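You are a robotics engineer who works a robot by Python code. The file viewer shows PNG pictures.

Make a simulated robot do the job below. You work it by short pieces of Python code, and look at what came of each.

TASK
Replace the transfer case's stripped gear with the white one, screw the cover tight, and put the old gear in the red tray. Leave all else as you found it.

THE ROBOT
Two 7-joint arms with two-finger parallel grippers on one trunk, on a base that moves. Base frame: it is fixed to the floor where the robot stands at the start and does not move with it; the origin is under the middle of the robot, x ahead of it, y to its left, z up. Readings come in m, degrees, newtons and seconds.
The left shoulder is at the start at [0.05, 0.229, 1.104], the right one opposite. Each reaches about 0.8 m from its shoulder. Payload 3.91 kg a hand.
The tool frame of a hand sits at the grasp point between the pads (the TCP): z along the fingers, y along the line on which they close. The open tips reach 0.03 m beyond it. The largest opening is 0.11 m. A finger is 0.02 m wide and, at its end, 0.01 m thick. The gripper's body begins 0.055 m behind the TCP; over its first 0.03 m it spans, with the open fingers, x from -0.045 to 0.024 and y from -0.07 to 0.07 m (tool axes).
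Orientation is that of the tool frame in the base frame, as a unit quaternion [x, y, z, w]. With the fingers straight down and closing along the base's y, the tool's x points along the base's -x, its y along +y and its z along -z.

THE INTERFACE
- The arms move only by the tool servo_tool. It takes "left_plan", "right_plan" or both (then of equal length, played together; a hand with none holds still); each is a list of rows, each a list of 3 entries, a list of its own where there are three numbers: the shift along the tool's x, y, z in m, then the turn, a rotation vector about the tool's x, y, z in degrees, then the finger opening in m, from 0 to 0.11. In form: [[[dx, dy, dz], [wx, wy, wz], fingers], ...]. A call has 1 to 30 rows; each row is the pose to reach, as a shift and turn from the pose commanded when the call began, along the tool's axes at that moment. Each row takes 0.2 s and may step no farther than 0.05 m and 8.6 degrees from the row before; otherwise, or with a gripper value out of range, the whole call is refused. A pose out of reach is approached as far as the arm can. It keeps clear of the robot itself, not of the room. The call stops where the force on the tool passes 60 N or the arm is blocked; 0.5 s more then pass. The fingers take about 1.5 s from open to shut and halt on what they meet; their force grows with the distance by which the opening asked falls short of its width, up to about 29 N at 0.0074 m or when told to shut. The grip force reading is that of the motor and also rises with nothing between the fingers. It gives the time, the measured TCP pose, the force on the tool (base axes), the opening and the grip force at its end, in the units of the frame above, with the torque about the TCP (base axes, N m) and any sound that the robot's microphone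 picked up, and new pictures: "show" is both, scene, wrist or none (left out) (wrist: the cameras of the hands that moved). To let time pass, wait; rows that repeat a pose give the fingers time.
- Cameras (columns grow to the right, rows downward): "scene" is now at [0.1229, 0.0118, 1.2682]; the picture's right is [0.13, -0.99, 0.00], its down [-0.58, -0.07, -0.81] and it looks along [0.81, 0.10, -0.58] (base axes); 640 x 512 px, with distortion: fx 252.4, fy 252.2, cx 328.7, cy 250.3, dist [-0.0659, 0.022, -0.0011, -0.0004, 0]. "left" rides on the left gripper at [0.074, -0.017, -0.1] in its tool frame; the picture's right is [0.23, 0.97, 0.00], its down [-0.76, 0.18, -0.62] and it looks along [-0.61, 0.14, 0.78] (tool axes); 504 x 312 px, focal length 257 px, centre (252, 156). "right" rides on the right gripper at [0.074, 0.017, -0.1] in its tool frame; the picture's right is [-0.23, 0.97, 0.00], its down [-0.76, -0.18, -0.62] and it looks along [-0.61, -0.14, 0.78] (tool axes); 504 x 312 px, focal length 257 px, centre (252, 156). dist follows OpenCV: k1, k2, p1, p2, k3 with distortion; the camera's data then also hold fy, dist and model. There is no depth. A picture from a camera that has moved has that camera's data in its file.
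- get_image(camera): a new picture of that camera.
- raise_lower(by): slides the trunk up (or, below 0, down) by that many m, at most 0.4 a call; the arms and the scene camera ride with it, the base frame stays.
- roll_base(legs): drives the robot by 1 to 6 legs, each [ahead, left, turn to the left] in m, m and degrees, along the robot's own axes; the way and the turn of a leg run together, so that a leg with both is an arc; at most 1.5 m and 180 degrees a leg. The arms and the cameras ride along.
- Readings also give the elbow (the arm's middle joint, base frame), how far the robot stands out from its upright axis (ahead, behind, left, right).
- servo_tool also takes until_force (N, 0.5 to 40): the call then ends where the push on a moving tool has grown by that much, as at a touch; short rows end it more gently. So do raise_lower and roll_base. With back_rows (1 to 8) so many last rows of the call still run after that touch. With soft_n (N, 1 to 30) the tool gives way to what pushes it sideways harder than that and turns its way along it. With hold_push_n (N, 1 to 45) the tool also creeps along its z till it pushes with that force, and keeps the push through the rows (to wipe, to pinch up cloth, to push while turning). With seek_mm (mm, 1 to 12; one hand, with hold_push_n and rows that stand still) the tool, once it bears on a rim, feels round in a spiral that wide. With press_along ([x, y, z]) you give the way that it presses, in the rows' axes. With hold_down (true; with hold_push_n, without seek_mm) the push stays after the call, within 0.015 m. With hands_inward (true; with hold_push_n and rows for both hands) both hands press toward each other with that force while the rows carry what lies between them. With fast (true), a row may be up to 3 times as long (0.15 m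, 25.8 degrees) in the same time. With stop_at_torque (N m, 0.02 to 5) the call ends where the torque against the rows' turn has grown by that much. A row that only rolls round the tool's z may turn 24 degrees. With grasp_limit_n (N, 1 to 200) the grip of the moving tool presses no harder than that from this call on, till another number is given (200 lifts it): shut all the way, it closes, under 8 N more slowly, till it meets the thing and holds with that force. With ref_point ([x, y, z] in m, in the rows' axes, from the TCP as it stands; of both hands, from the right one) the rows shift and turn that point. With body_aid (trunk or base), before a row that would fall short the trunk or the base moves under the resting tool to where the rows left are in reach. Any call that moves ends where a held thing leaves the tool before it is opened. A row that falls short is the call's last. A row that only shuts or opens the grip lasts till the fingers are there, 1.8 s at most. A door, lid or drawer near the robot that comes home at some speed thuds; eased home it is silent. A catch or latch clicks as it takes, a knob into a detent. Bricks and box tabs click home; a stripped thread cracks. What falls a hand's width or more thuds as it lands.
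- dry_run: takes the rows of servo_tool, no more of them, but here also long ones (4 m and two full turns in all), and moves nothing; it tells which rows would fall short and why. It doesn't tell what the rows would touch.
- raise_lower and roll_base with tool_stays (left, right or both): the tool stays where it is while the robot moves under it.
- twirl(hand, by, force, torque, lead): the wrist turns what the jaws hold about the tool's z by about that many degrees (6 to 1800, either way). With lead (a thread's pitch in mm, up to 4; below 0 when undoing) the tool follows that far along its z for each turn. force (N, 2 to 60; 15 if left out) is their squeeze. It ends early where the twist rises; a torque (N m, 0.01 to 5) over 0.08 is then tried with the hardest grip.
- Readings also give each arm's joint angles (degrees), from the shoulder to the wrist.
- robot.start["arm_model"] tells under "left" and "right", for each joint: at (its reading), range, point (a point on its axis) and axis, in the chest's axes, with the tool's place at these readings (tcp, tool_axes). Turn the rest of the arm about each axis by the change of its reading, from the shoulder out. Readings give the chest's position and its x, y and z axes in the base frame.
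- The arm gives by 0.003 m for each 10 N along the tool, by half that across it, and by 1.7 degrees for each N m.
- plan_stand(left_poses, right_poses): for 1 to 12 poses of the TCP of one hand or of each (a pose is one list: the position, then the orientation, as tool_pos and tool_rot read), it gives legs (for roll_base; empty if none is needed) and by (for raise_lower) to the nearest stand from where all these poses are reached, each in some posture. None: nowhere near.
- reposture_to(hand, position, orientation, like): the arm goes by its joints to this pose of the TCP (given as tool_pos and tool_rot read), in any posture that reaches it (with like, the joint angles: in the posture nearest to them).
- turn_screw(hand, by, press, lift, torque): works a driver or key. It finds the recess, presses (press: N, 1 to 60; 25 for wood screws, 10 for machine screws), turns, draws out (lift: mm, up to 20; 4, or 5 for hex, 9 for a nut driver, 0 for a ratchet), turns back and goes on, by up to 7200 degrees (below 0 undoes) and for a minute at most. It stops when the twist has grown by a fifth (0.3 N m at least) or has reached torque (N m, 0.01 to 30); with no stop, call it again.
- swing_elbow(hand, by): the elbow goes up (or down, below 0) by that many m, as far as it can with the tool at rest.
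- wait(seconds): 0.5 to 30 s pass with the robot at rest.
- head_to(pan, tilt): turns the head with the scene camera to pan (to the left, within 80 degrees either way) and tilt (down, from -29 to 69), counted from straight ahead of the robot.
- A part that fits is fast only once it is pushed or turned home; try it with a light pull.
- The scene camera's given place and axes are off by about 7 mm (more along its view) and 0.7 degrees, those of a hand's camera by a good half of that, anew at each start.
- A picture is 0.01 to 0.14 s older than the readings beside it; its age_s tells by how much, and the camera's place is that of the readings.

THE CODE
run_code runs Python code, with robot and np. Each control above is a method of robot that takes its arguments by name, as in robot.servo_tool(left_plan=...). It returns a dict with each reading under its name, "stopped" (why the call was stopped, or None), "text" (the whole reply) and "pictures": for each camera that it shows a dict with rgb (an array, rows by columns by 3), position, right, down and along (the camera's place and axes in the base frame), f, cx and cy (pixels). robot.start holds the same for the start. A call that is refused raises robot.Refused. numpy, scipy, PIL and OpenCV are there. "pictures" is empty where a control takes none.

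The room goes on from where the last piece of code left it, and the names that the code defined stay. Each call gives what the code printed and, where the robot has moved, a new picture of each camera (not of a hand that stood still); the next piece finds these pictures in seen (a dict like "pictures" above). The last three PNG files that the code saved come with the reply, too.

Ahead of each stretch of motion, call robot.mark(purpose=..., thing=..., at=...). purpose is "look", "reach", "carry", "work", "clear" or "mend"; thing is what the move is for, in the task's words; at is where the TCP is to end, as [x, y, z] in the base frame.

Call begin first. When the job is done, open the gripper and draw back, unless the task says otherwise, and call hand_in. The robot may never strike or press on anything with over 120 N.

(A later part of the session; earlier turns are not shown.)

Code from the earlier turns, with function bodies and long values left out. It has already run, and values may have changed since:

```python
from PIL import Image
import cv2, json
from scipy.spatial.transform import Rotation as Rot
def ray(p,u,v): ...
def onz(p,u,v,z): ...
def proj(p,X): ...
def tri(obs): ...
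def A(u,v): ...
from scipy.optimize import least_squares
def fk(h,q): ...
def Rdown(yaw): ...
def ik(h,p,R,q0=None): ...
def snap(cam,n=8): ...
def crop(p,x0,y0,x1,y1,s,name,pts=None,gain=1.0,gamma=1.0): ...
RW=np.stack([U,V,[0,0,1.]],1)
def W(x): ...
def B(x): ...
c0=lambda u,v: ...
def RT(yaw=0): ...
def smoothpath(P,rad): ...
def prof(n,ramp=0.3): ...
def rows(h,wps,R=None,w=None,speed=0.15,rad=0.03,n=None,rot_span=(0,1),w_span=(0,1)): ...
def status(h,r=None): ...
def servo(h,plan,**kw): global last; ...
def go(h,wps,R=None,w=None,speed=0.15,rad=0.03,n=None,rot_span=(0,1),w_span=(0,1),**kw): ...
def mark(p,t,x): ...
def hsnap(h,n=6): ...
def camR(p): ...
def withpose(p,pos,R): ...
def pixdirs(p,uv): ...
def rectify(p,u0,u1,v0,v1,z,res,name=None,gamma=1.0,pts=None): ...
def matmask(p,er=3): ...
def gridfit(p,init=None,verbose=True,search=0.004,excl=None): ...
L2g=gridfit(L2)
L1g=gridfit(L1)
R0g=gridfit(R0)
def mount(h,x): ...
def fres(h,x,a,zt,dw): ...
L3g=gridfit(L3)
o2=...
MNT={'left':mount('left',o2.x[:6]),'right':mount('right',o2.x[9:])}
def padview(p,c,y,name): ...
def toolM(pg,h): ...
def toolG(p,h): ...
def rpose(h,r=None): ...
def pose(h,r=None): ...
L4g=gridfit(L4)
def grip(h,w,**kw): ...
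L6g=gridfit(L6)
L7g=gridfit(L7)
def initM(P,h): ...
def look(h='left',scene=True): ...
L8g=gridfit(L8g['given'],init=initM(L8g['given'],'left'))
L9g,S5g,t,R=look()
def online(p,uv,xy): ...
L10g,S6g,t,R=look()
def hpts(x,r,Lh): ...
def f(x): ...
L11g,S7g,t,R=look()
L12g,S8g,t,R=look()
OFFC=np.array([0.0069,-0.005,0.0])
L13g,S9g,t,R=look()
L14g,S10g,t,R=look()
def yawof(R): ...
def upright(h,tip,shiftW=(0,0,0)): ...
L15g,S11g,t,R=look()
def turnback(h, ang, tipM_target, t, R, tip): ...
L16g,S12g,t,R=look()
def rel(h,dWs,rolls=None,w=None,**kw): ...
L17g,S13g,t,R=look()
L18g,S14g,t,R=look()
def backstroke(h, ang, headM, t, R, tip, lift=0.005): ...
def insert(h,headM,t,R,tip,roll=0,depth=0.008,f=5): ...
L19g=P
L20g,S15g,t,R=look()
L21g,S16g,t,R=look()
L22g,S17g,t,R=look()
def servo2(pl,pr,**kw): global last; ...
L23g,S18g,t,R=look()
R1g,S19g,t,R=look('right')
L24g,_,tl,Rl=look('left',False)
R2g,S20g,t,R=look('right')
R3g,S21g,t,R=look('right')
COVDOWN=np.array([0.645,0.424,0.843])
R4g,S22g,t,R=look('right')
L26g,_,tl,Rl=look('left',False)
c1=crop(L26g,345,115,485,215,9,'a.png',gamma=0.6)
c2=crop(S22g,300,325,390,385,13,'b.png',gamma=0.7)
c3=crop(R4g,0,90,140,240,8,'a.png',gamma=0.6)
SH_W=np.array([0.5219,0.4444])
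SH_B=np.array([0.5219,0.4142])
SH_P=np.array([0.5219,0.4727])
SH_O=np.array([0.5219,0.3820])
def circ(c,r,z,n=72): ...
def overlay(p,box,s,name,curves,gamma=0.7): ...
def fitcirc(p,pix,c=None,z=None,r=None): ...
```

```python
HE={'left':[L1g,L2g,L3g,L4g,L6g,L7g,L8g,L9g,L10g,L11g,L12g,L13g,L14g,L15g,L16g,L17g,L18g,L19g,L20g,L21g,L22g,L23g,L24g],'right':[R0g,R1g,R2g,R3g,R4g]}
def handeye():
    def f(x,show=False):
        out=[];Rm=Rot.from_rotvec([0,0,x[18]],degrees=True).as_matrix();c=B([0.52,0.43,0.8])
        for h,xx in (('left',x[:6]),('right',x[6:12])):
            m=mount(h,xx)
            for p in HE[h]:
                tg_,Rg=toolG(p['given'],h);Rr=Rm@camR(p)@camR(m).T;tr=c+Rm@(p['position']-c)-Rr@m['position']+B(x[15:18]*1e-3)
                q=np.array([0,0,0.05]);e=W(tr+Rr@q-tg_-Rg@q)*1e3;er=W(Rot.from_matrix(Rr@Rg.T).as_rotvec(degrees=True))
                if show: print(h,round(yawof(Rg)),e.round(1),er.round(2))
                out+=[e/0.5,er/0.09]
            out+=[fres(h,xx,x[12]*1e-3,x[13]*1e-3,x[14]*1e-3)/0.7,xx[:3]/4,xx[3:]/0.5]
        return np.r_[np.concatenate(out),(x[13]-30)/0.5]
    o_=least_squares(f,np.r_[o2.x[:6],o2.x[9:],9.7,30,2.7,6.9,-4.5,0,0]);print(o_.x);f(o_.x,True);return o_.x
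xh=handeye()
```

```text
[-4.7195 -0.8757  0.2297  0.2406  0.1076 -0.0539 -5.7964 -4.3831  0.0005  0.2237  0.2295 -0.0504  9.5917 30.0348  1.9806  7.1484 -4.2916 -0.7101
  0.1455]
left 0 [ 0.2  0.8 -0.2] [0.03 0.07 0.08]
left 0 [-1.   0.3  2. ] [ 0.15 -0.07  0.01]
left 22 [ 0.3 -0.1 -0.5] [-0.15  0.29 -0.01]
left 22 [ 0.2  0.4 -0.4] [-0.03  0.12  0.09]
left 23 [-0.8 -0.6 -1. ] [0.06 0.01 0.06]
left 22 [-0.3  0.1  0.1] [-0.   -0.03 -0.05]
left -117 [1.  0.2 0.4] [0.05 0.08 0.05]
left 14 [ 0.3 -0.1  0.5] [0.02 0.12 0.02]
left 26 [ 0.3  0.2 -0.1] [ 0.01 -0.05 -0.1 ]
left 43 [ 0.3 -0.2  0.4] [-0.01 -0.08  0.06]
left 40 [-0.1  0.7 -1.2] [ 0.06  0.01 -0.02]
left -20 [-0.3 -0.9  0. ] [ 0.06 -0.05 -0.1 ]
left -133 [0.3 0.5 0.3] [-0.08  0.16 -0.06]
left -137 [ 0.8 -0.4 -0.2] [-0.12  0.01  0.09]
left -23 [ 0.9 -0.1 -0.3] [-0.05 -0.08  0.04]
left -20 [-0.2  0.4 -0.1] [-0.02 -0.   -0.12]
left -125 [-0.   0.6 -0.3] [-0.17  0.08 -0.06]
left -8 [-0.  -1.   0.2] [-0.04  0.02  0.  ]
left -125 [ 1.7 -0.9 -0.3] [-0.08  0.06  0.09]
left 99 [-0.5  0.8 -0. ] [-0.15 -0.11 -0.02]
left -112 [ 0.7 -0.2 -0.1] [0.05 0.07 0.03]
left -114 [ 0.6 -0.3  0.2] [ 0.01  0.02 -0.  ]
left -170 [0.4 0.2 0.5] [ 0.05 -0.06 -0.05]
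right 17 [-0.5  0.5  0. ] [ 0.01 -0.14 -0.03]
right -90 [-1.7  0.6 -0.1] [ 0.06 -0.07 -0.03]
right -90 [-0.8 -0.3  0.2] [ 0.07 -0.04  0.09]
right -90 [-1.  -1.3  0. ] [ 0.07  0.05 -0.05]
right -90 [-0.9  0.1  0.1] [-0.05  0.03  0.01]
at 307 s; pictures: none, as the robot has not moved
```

```python
MNT_old=dict(MNT);MNT['right']=mount('right',xh[6:12])
offs=[W(toolG(p['given'],'right')[0]-toolM(p,'right')[0]) for p in HE['right']];print(np.array(offs));OFFR=np.mean(offs[1:],0);print(OFFR)
COVSEATM=toolM(R2g,'right');COVRESTM=toolM(R4g,'right')
def initM(P,h):
    t,R=toolG(P,h);t=t-B(OFFC if h=='left' else OFFR);return withpose(P,t+R@MNT[h]['position'],R@camR(MNT[h]))
p=W(pose('right')[0]);tg=np.r_[SH_B,0.90]+OFFR
mark('clear','cover',p+[0,0,0.05])
grip('right',0.074)
mark('reach','black gear',np.r_[SH_B,0.876]+OFFR)
go('right',[p+[0,0,0.07],tg+[0.02,0,0.008],tg],RT(-90),0.034,speed=0.11,rad=0.025,w_span=(0.25,0.6))
R5g,S23g,t,R=look('right')
rectify(R5g,0.48,0.565,0.36,0.49,0.8445,0.0001,'a.png',gamma=0.6,pts=[SH_B,SH_W,SH_O,SH_P])
```

```text
[[ 0.0085 -0.0051 -0.0007]
 [ 0.0089 -0.0048 -0.0006]
 [ 0.008  -0.0039 -0.0009]
 [ 0.0081 -0.0029 -0.0007]
 [ 0.0081 -0.0042 -0.0008]]
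[ 0.0083 -0.004  -0.0008]
right t 307.2 W [0.6439 0.4224 0.8393] zaxis [ 0.0003  0.0072 -1.    ] yaw -89.99 F [ 0.1 -0.5 -0.6] T [0.03 0.03 0.02] w 0.0738 g 0.1 q [79.0, 4.6, -87.6, 63.1, -100.3, 86.1, -31.4] stop None []
right t 309.4 W [0.5292 0.4096 0.9009] zaxis [ 0.0044 -0.0008 -1.    ] yaw -89.99 F [ 0.6  0.2 -0.2] T [-0.    0.04 -0.01] w 0.0365 g 0.1 q [82.6, 15.8, -85.3, 98.6, -96.9, 93.8, -7.8] stop None []
cor 0.62 n 20058 tool M [0.5221 0.4141 0.9008] [ 0.0044 -0.002  -1.    ] given [0.5302 0.4099 0.9003] [ 0.0046 -0.0014 -1.    ] off [ 0.0081 -0.0042 -0.0005]
at 309 s; pictures: scene, right, a.png
```

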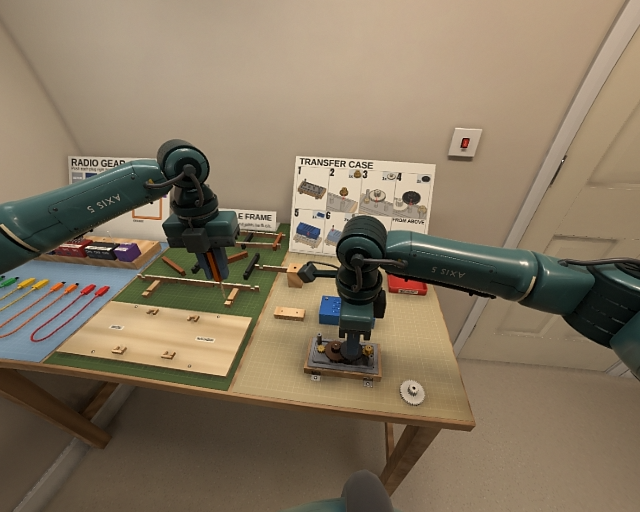

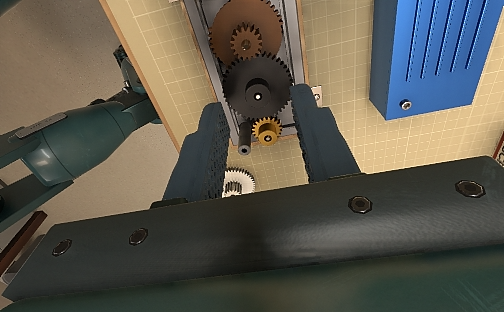

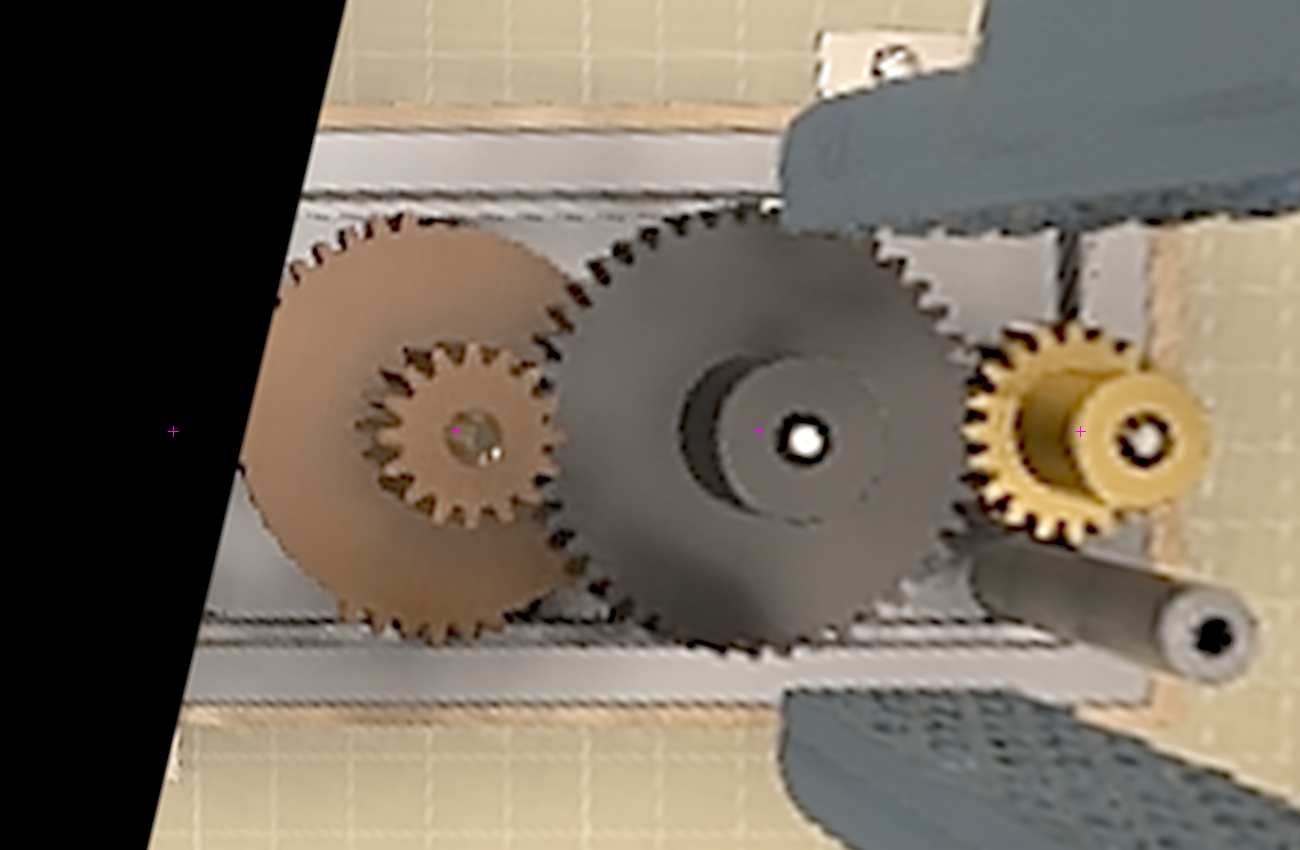

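```python
def goM(h,t,wpsM,R=None,w=None,**kw):
    # move by the mat-frame error seen in the last hand picture
    p=W(pose(h)[0]);return go(h,[p+np.array(x)-W(t) for x in wpsM],R,w,**kw)
goM('right',t,[np.r_[SH_B,0.8768]],RT(-90),0.028,speed=0.03,until_force=4)
grip('right',0.0,grasp_limit_n=16)
R6g,S24g,t,R=look('right');BLKSEAT=pose('right');BLKSEATM=(t,R)
rectify(R6g,0.48,0.565,0.36,0.49,0.8445,0.0001,'a.png',gamma=0.6,pts=[SH_B,SH_W,SH_O,SH_P])
L27g,_,tl,Rl=look('left',False);c1=crop(L27g,345,115,485,215,9,'b.png',gamma=0.6)
```

```text
right t 311.1 W [0.5304 0.4099 0.8762] zaxis [-0.008  -0.0041 -1.    ] yaw -89.99 F [0.3 0.2 0.1] T [-0.01 -0.    0.03] w 0.0277 g 0.3 q [80.4, 15.6, -87.0, 97.5, -98.8, 91.9, -8.5] stop None []
right t 312.2 W [0.5301 0.4099 0.8763] zaxis [-0.0068 -0.0025 -1.    ] yaw -89.99 F [ 0.3 -1.1  0. ] T [-0.03  0.01  0.  ] w 0.0151 g 13.7 q [80.5, 15.6, -87.0, 97.6, -98.8, 91.9, -8.4] stop None []
cor 0.65 n 19367 tool M [0.522  0.4146 0.877 ] [-0.0039 -0.0025 -1.    ] given [0.5299 0.4101 0.8761] [-0.0054 -0.0031 -1.    ] off [ 0.0079 -0.0045 -0.001 ]
cor 0.48 n 20887 tool M [0.5783 0.6837 0.9799] [-0.0003  0.0047 -1.    ] given [0.5855 0.6798 0.9799] [-0.0034  0.0025 -1.    ] off [ 0.0072 -0.0039 -0.    ]
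at 312 s; pictures: scene, right, a.png, b.png
```

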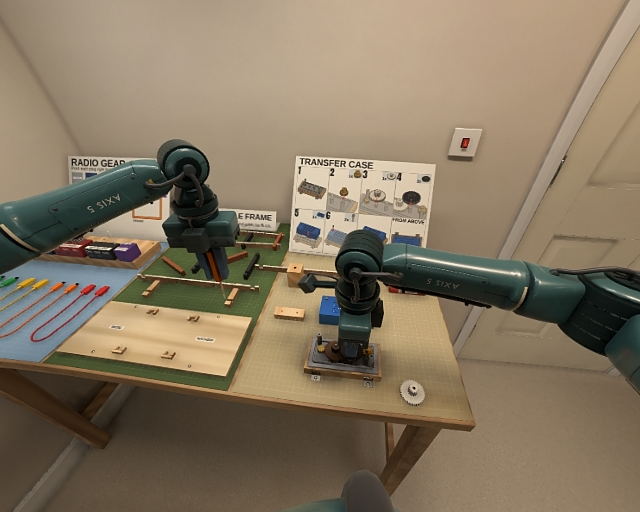

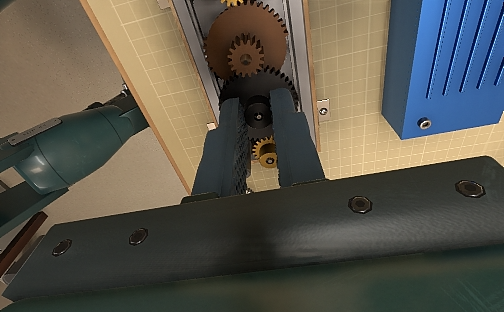

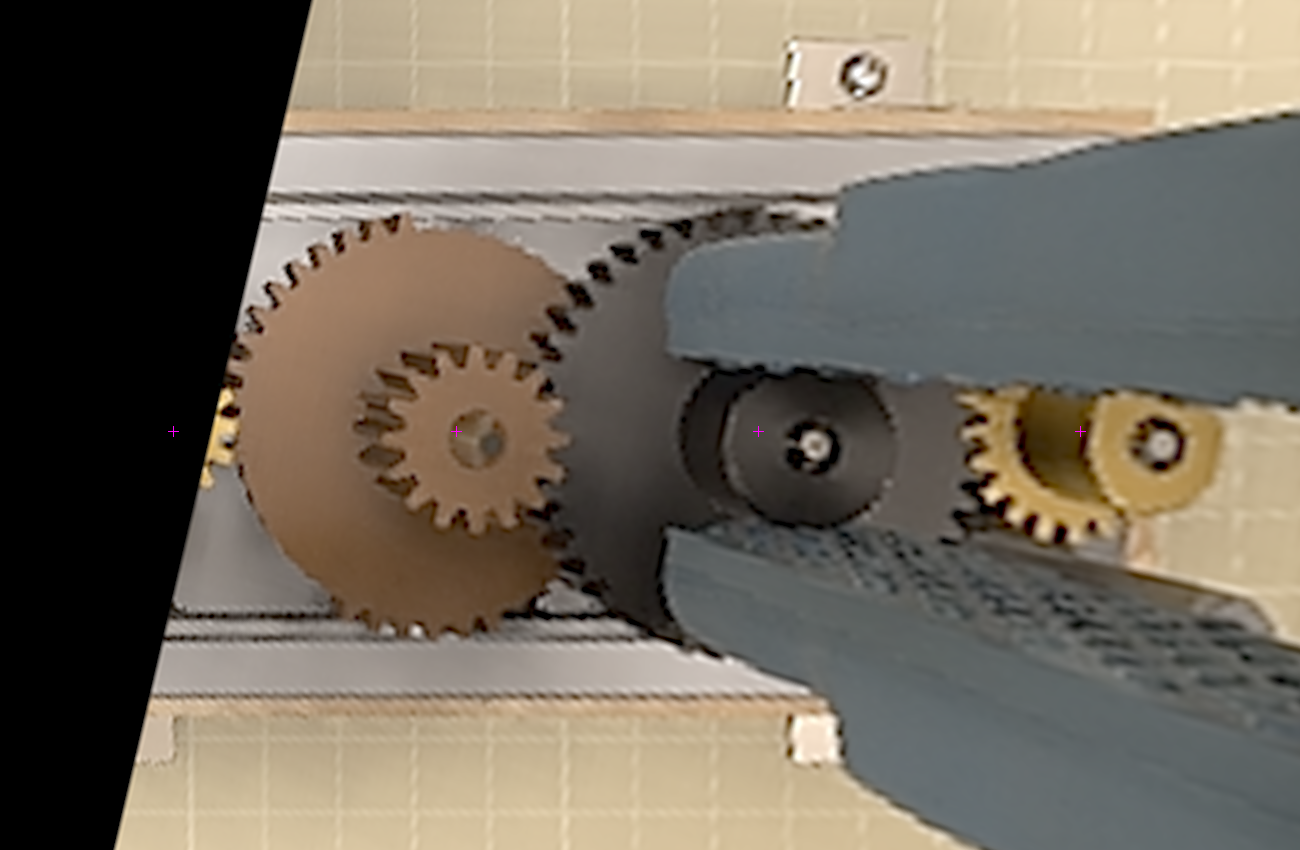

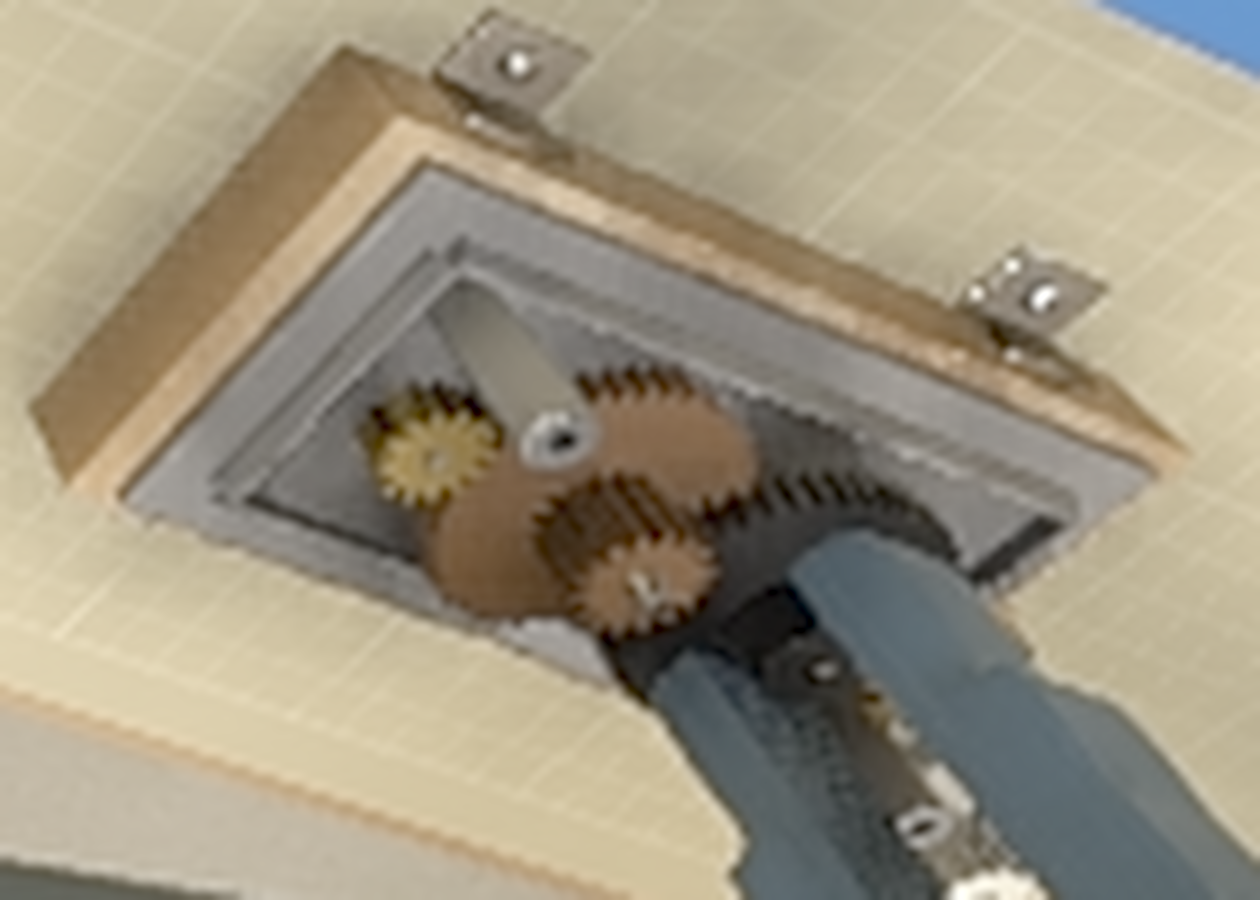

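```python
BLKDOWN=np.array([0.555,0.305,0.838])
mark('carry','black gear',BLKDOWN+OFFR)
rel('right',[(0,0,z) for z in (0.001,0.003,0.006,0.01,0.014,0.018,0.023,0.028,0.033)],until_force=8)
R7g,S25g,t,R=look('right')
L28g,_,tl,Rl=look('left',False);c1=crop(L28g,345,115,504,240,8,'b.png',gamma=0.6);crop(R7g,190,0,320,190,6,'a.png',gamma=0.6);crop(S25g,300,315,390,385,12,'c.png',gamma=0.7)
```

```text
right t 314.4 W [0.5297 0.4097 0.9089] zaxis [-0.004 -0.002 -1.   ] yaw -89.99 F [-0.4  0.2  0.1] T [0.03 0.02 0.01] w 0.0151 g 14.4 q [83.3, 15.6, -84.5, 98.3, -95.6, 94.7, -7.9] stop None []
cor 0.64 n 22171 tool M [0.5221 0.4144 0.9094] [-0.0037 -0.0018 -1.    ] given [0.53   0.4104 0.9083] [-0.0038 -0.0032 -1.    ] off [ 0.0078 -0.004  -0.0011]
cor 0.48 n 21190 tool M [0.5782 0.6837 0.98  ] [-0.0001  0.0048 -1.    ] given [0.5855 0.6799 0.9799] [-0.0034  0.0025 -1.    ] off [ 0.0073 -0.0039 -0.0001]
at 314 s; pictures: scene, right, b.png, a.png, c.png
```

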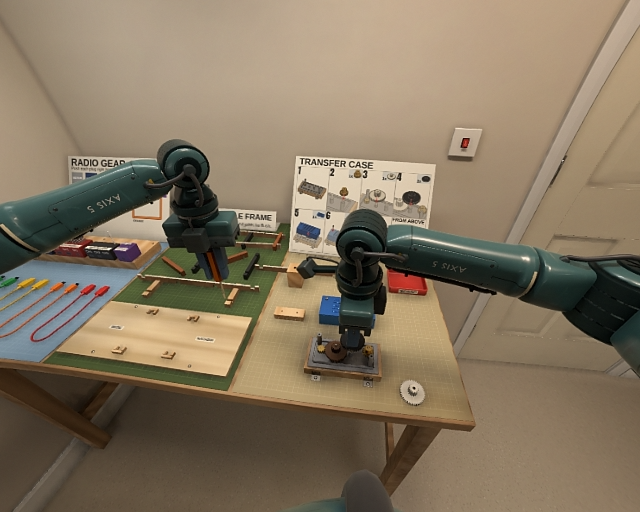

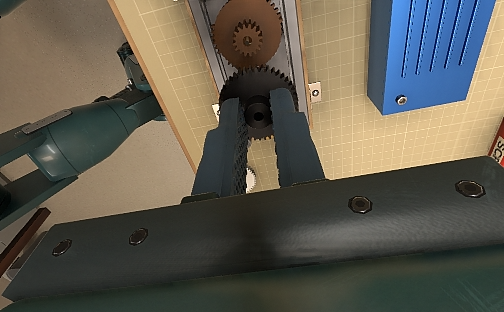

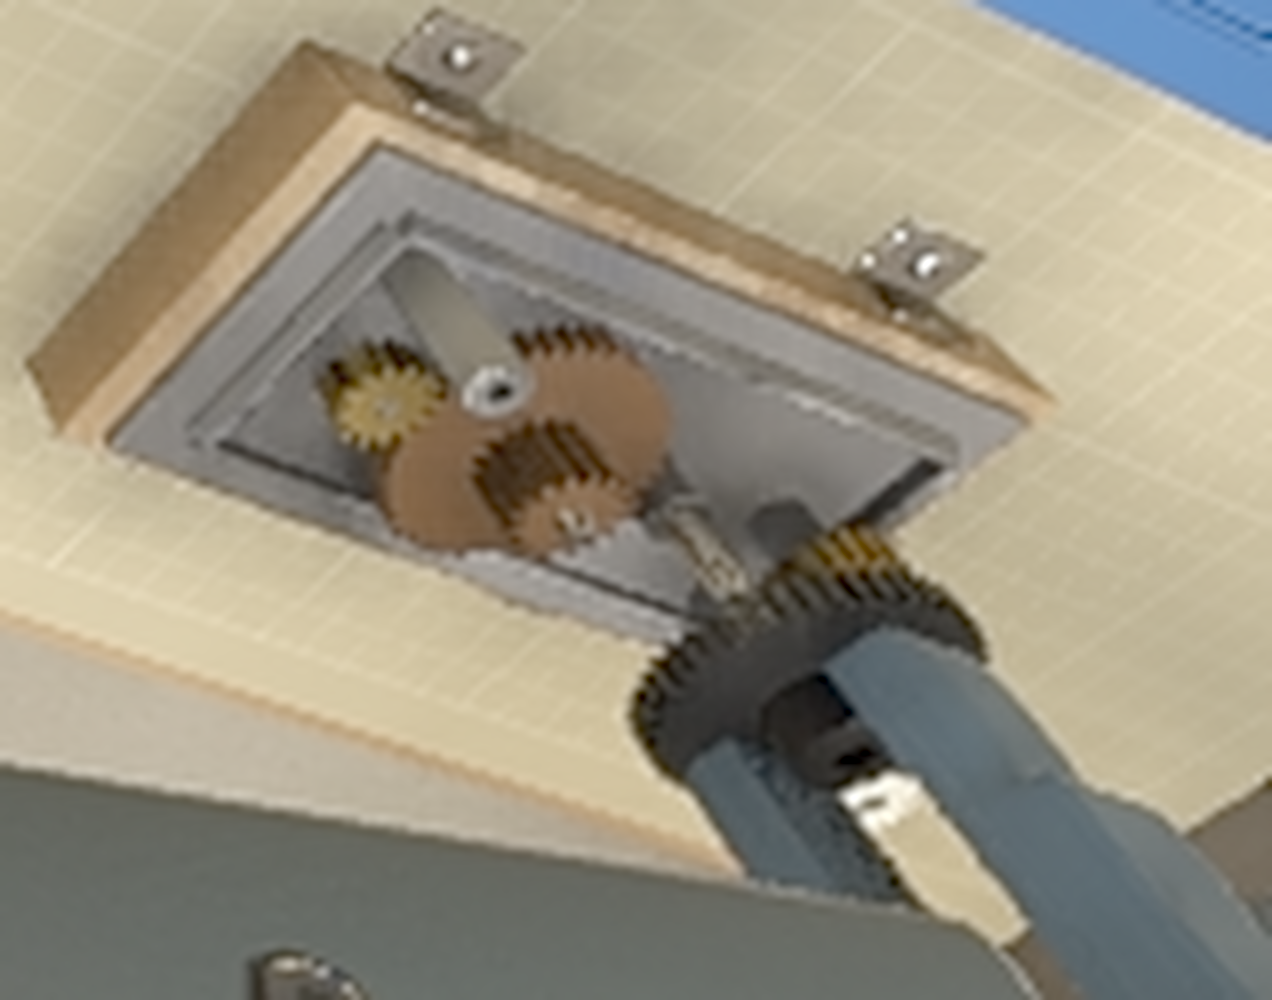

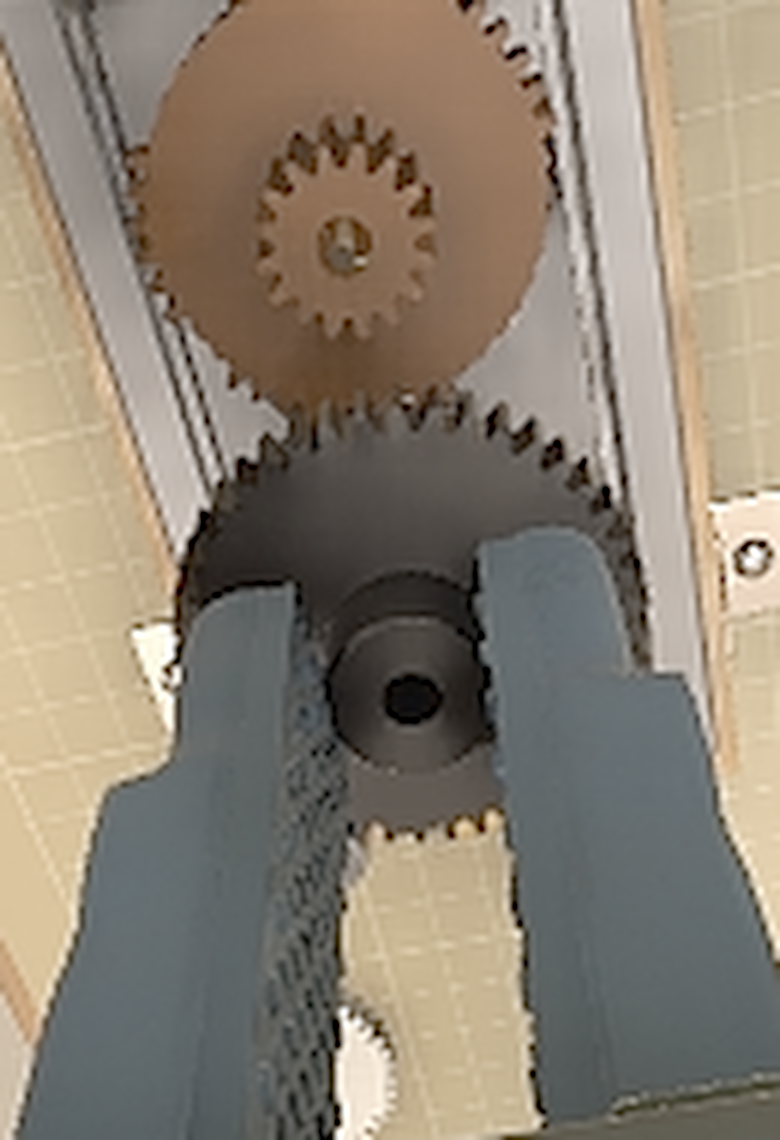

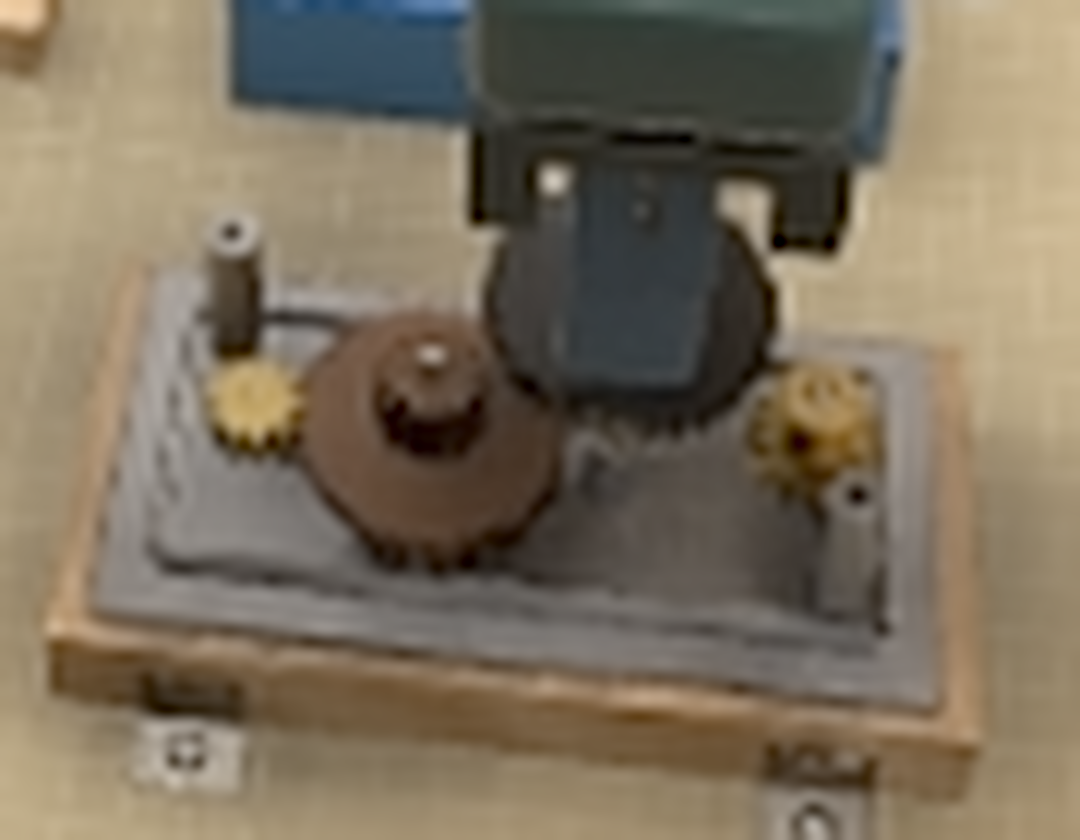

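```python
goM('right',t,[(0.555,0.305,0.912),(0.555,0.305,0.846)],RT(-90),0.0,speed=0.1,rad=0.03)
rel('right',[(0,0,-z) for z in np.arange(0.002,0.0141,0.002)],until_force=2.5)
R8g,S26g,t,R=look('right');BLKREST=pose('right');BLKRESTM=(t,R)
L29g,_,tl,Rl=look('left',False);c1=crop(L29g,345,115,485,215,9,'b.png',gamma=0.6);c2=crop(S26g,300,325,390,385,13,'c.png',gamma=0.7)
```

```text
right t 316.7 W [0.5612 0.3001 0.8439] zaxis [-0.0068 -0.0025 -1.    ] yaw -89.99 F [ 0.9 -0.1 -0.1] T [-0.02  0.   -0.02] w 0.0151 g 14.5 q [76.9, 32.6, -87.2, 100.7, -101.4, 88.1, -22.0] stop None []
right t 318.3 W [0.5623 0.3002 0.8384] zaxis [-0.0068 -0.0025 -1.    ] yaw -89.99 F [-0.6 -0.2  0.4] T [ 0.02 -0.    0.01] w 0.0151 g 14.1 q [76.4, 32.5, -87.6, 100.4, -102.0, 87.6, -22.1] stop stopped in row 6 (right hand): the force on the tool changed by as much as was asked; the commanded pose now lies on the row's line, as far along as the tool got []
cor 0.76 n 49682 tool M [0.5544 0.3053 0.8388] [-0.0045 -0.0044 -1.    ] given [0.5628 0.3018 0.838 ] [-0.0053 -0.0031 -1.    ] off [ 0.0084 -0.0036 -0.0008]
cor 0.48 n 20425 tool M [0.5783 0.6839 0.9799] [-0.0006  0.0045 -1.    ] given [0.5854 0.6798 0.9798] [-0.0036  0.0025 -1.    ] off [ 0.0071 -0.004  -0.    ]
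at 318 s; pictures: scene, right, b.png, c.png
```

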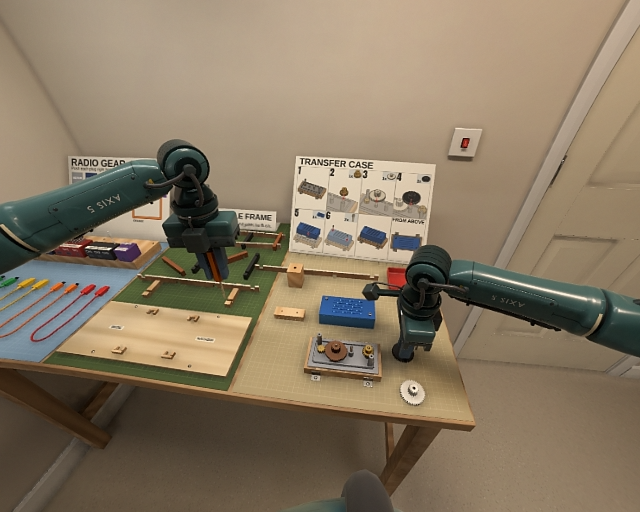

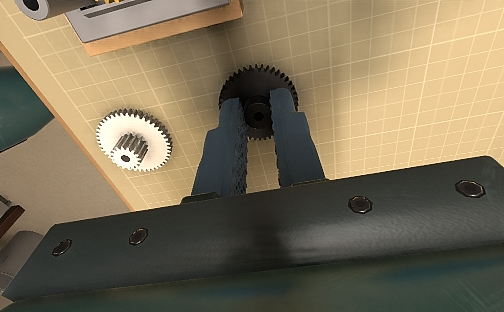

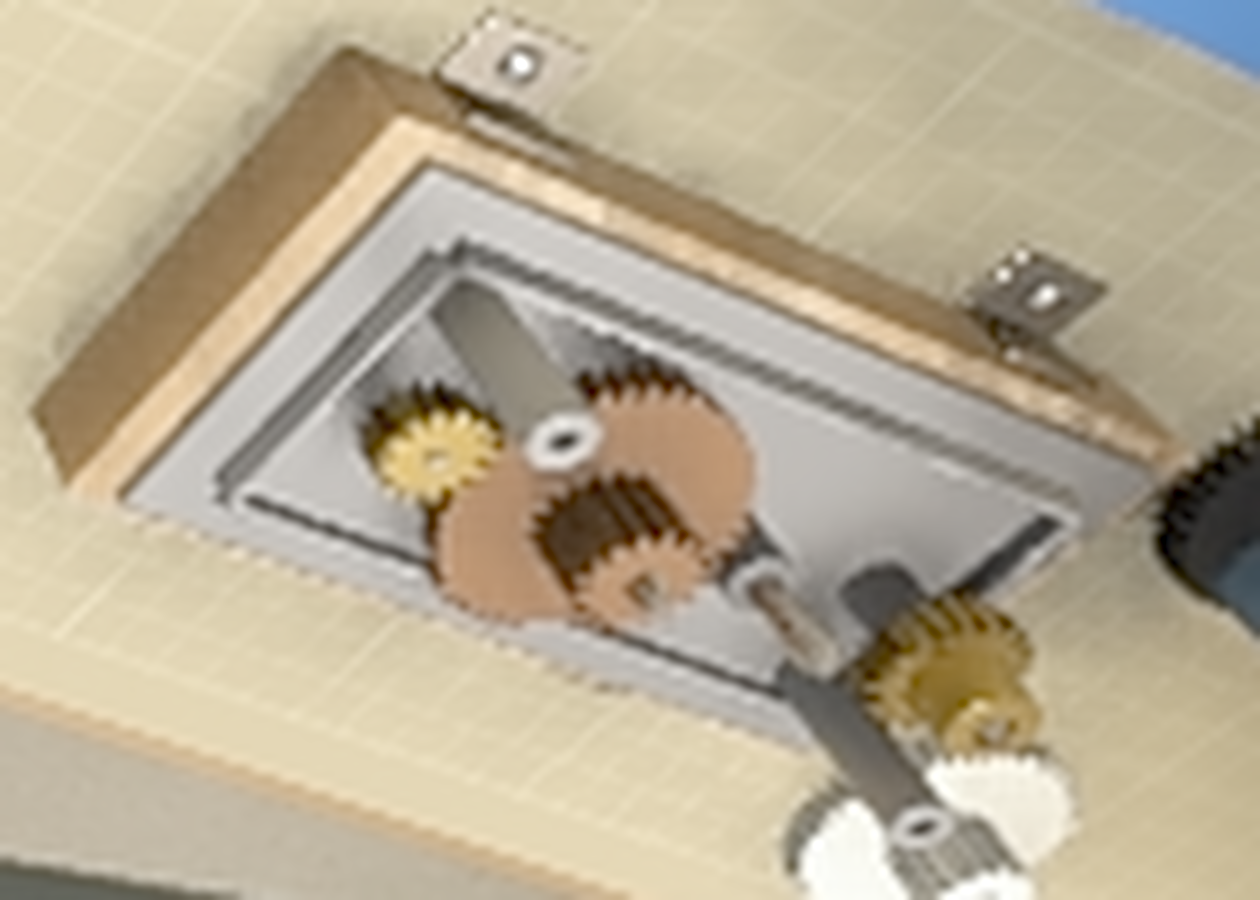

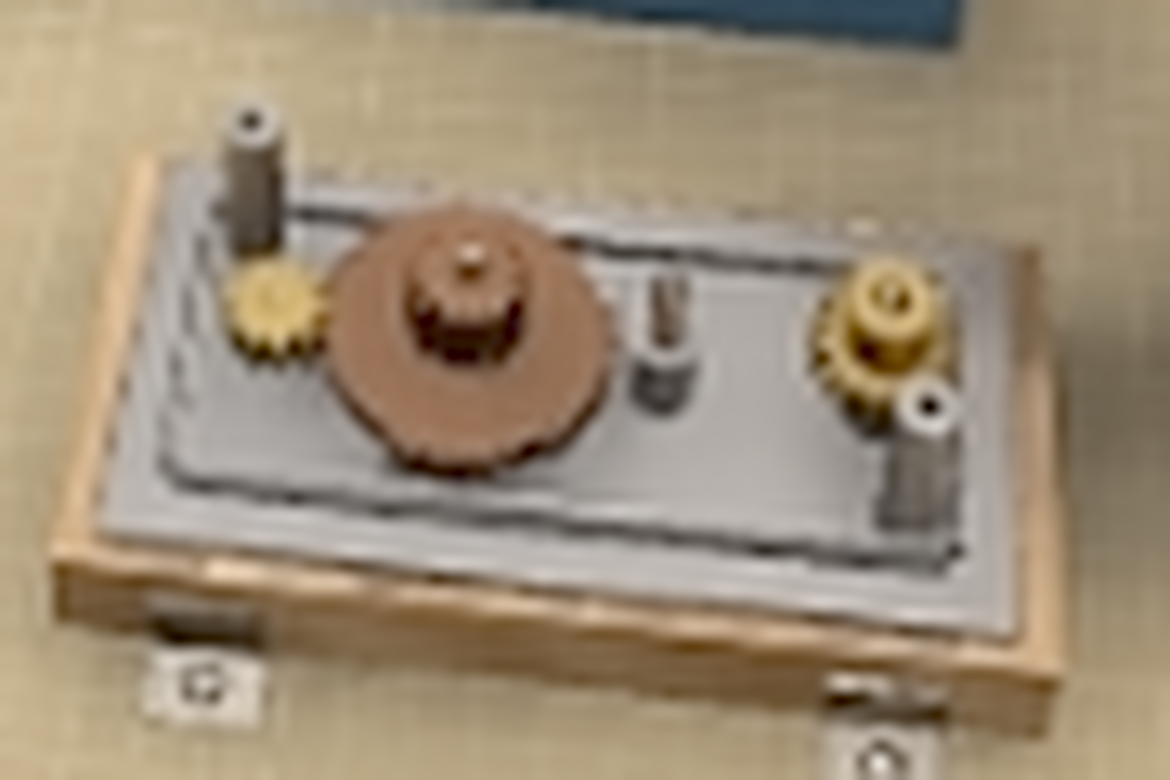

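```python
p=W(t)
mark('clear','black gear',p+OFFR+[0,0,0.06])
grip('right',0.032)
mark('reach','stripped gear',np.r_[SH_W,0.869]+OFFR)
goM('right',t,[p+[0,0,0.072],np.r_[SH_W,0.908],np.r_[SH_W,0.892]],RT(-79),0.032,speed=0.11,rad=0.025,rot_span=(0.2,0.9))
R9g,S27g,t,R=look('right')
rectify(R9g,0.48,0.565,0.37,0.50,0.850,0.0001,'a.png',gamma=0.6,pts=[SH_B,SH_W,SH_O,SH_P])
rectify(L23g,0.68,0.84,0.19,0.37,0.80,0.0002,'b.png');rectify(S27g,0.68,0.84,0.19,0.37,0.80,0.0002,'c.png')
```

```text
right t 319.1 W [0.5623 0.3    0.8384] zaxis [-0.0064  0.0048 -1.    ] yaw -90.05 F [-0.5 -0.1  0. ] T [-0.02  0.02  0.01] w 0.0321 g 0.0 q [76.2, 32.8, -87.3, 100.5, -101.8, 87.2, -22.4] stop None []
right t 321.6 W [0.5287 0.4405 0.892 ] zaxis [ 0.0051 -0.0031 -1.    ] yaw -79.22 F [-0.6  0.2  0.3] T [-0.03  0.02  0.04] w 0.0321 g 0.0 q [82.0, 10.1, -86.0, 93.8, -98.0, 93.3, -17.5] stop None []
cor 0.64 n 12871 tool M [0.5217 0.4456 0.8923] [ 0.005  -0.0068 -1.    ] given [0.529  0.4417 0.8917] [ 0.0045 -0.0041 -1.    ] off [ 0.0073 -0.0039 -0.0006]
at 322 s; pictures: scene, right, a.png, b.png, c.png
```

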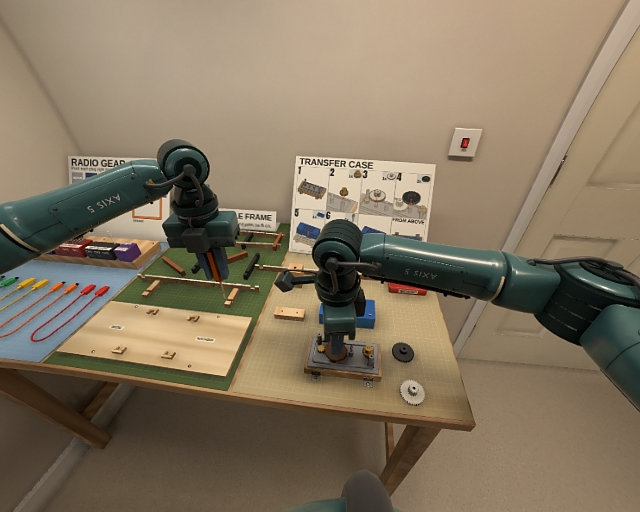

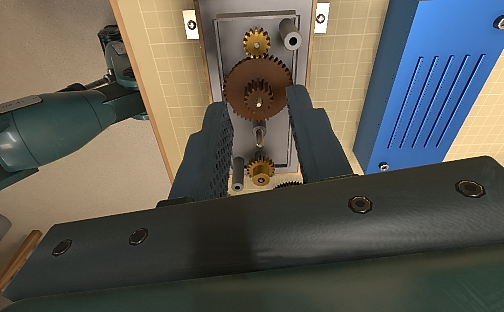

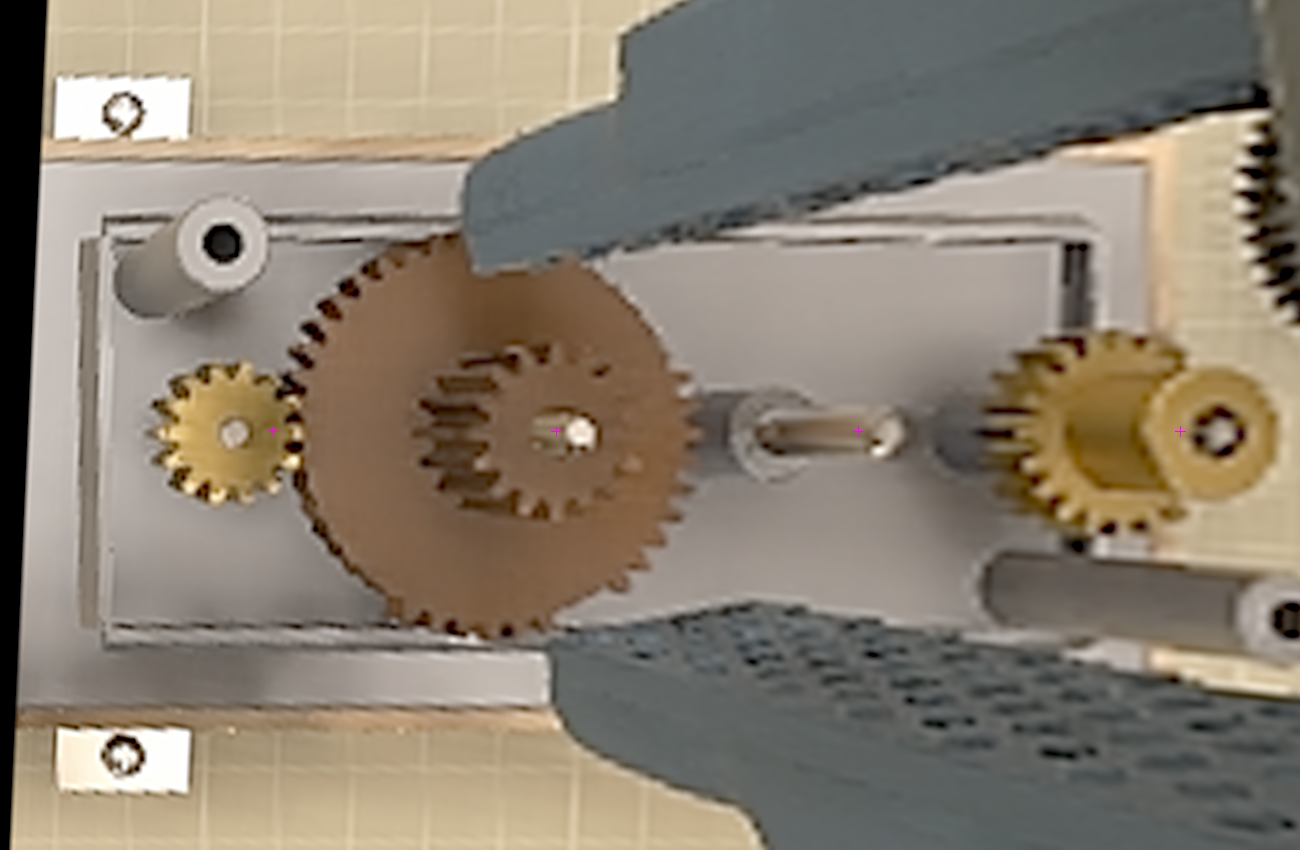

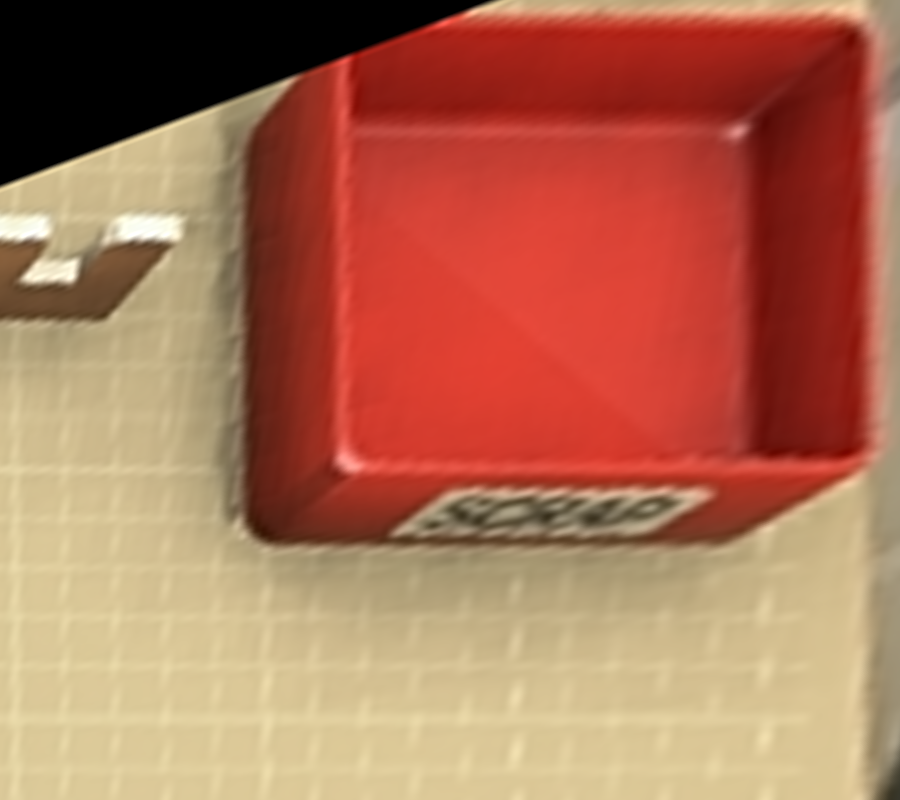

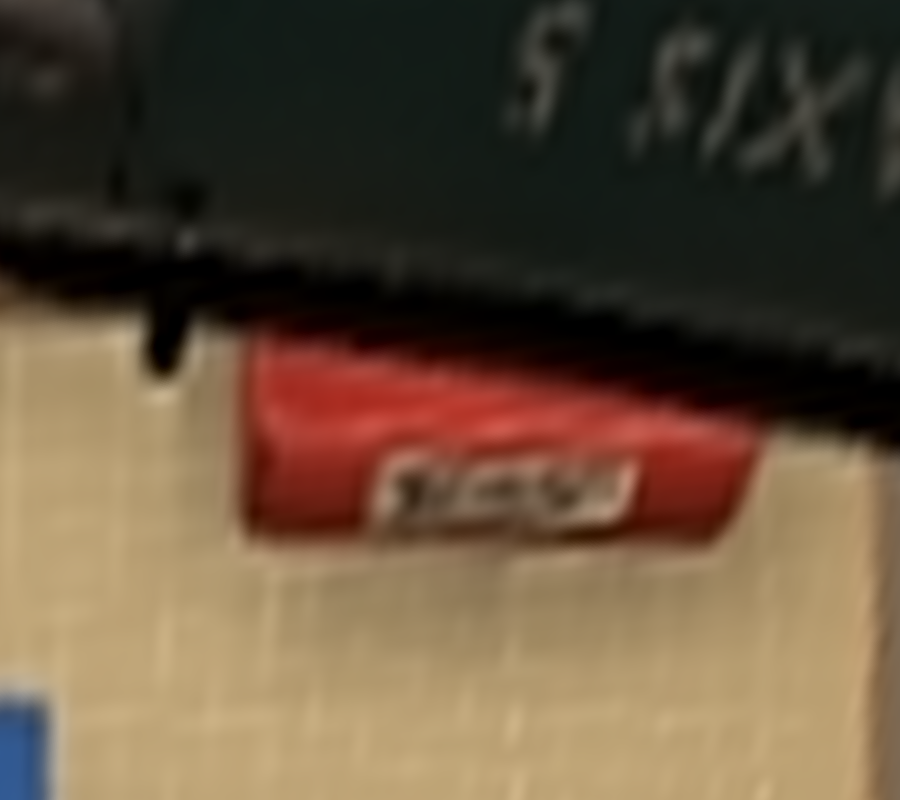

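```python
goM('right',t,[np.r_[SH_W,0.8685]],RT(-79),0.028,speed=0.03,until_force=4)
grip('right',0.0,grasp_limit_n=16)
R10g,S28g,t,R=look('right');BRSEAT=pose('right');BRSEATM=(t,R)
TRAY=np.array([0.766,0.272,0.842])
mark('carry','old gear',TRAY+OFFR)
rel('right',[(0,0,z) for z in (0.001,0.003,0.006,0.01,0.014,0.018,0.023,0.028,0.033,0.038)],until_force=8)
R11g,S29g,t,R=look('right')
crop(np.hstack([R10g['rgb'][0:190,190:320],R11g['rgb'][0:190,190:320]]),0,0,260,190,5,'a.png',gamma=0.6)
for tilt in (0,4,8):
    Rt=RW@Rot.from_euler('y',-tilt,degrees=True).as_matrix()@Rdown(-79)
    print(tilt,robot.dry_run(right_plan=rows('right',[TRAY+OFFR+[0,0,0.065],TRAY+OFFR],Rt,0.0,speed=0.12,rad=0.04))['text'])
```

```text
right t 323.1 W [0.5291 0.4384 0.8677] zaxis [ 0.0065  0.0031 -1.    ] yaw -78.74 F [ 0.3 -1.  -0.5] T [ 0.05 -0.03 -0.02] w 0.0292 g 0.1 q [79.7, 10.7, -87.8, 93.6, -100.3, 90.7, -18.6] stop None []
right t 324.2 W [0.5292 0.4383 0.8675] zaxis [ 0.0065  0.0031 -1.    ] yaw -78.74 F [0.1 0.3 0.6] T [0.04 0.02 0.01] w 0.0142 g 16.3 q [79.7, 10.7, -87.8, 93.6, -100.3, 90.7, -18.6] stop None []
cor 0.64 n 15968 tool M [0.5223 0.4434 0.8677] [ 0.0047  0.0026 -1.    ] given [0.5298 0.4395 0.8676] [ 0.0056  0.0034 -1.    ] off [ 0.0075 -0.0039 -0.0001]
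right t 326.6 W [0.5289 0.4382 0.9048] zaxis [ 0.0065  0.0031 -1.    ] yaw -78.74 F [-0.1 -0.9 -0.5] T [ 0.02 -0.01  0.01] w 0.0142 g 15.7 q [83.1, 10.6, -84.9, 94.3, -96.7, 94.1, -18.0] stop None []
cor 0.67 n 16201 tool M [0.5225 0.4438 0.9059] [ 0.0056  0.0029 -1.    ] given [0.53   0.4395 0.9055] [ 0.0047  0.0042 -1.    ] off [ 0.0075 -0.0044 -0.0004]
0 right hand would fall short: row 12, 13, 14, 15 (row 12: joint 4 at its end (1 is at the shoulder); short by 0.004 m and 0.0 degrees; no clear posture reaches the last pose from here; it does with the base 0.1 m ahead and 0.0 to the left; it does with the tool turned by [19.0, -23.0, 0.0] degrees about the base axes; with body_aid the robot looks for a place from which the rows are in reach)
4 every row is in reach
8 every row is in reach
at 327 s; pictures: scene, right, a.png
```

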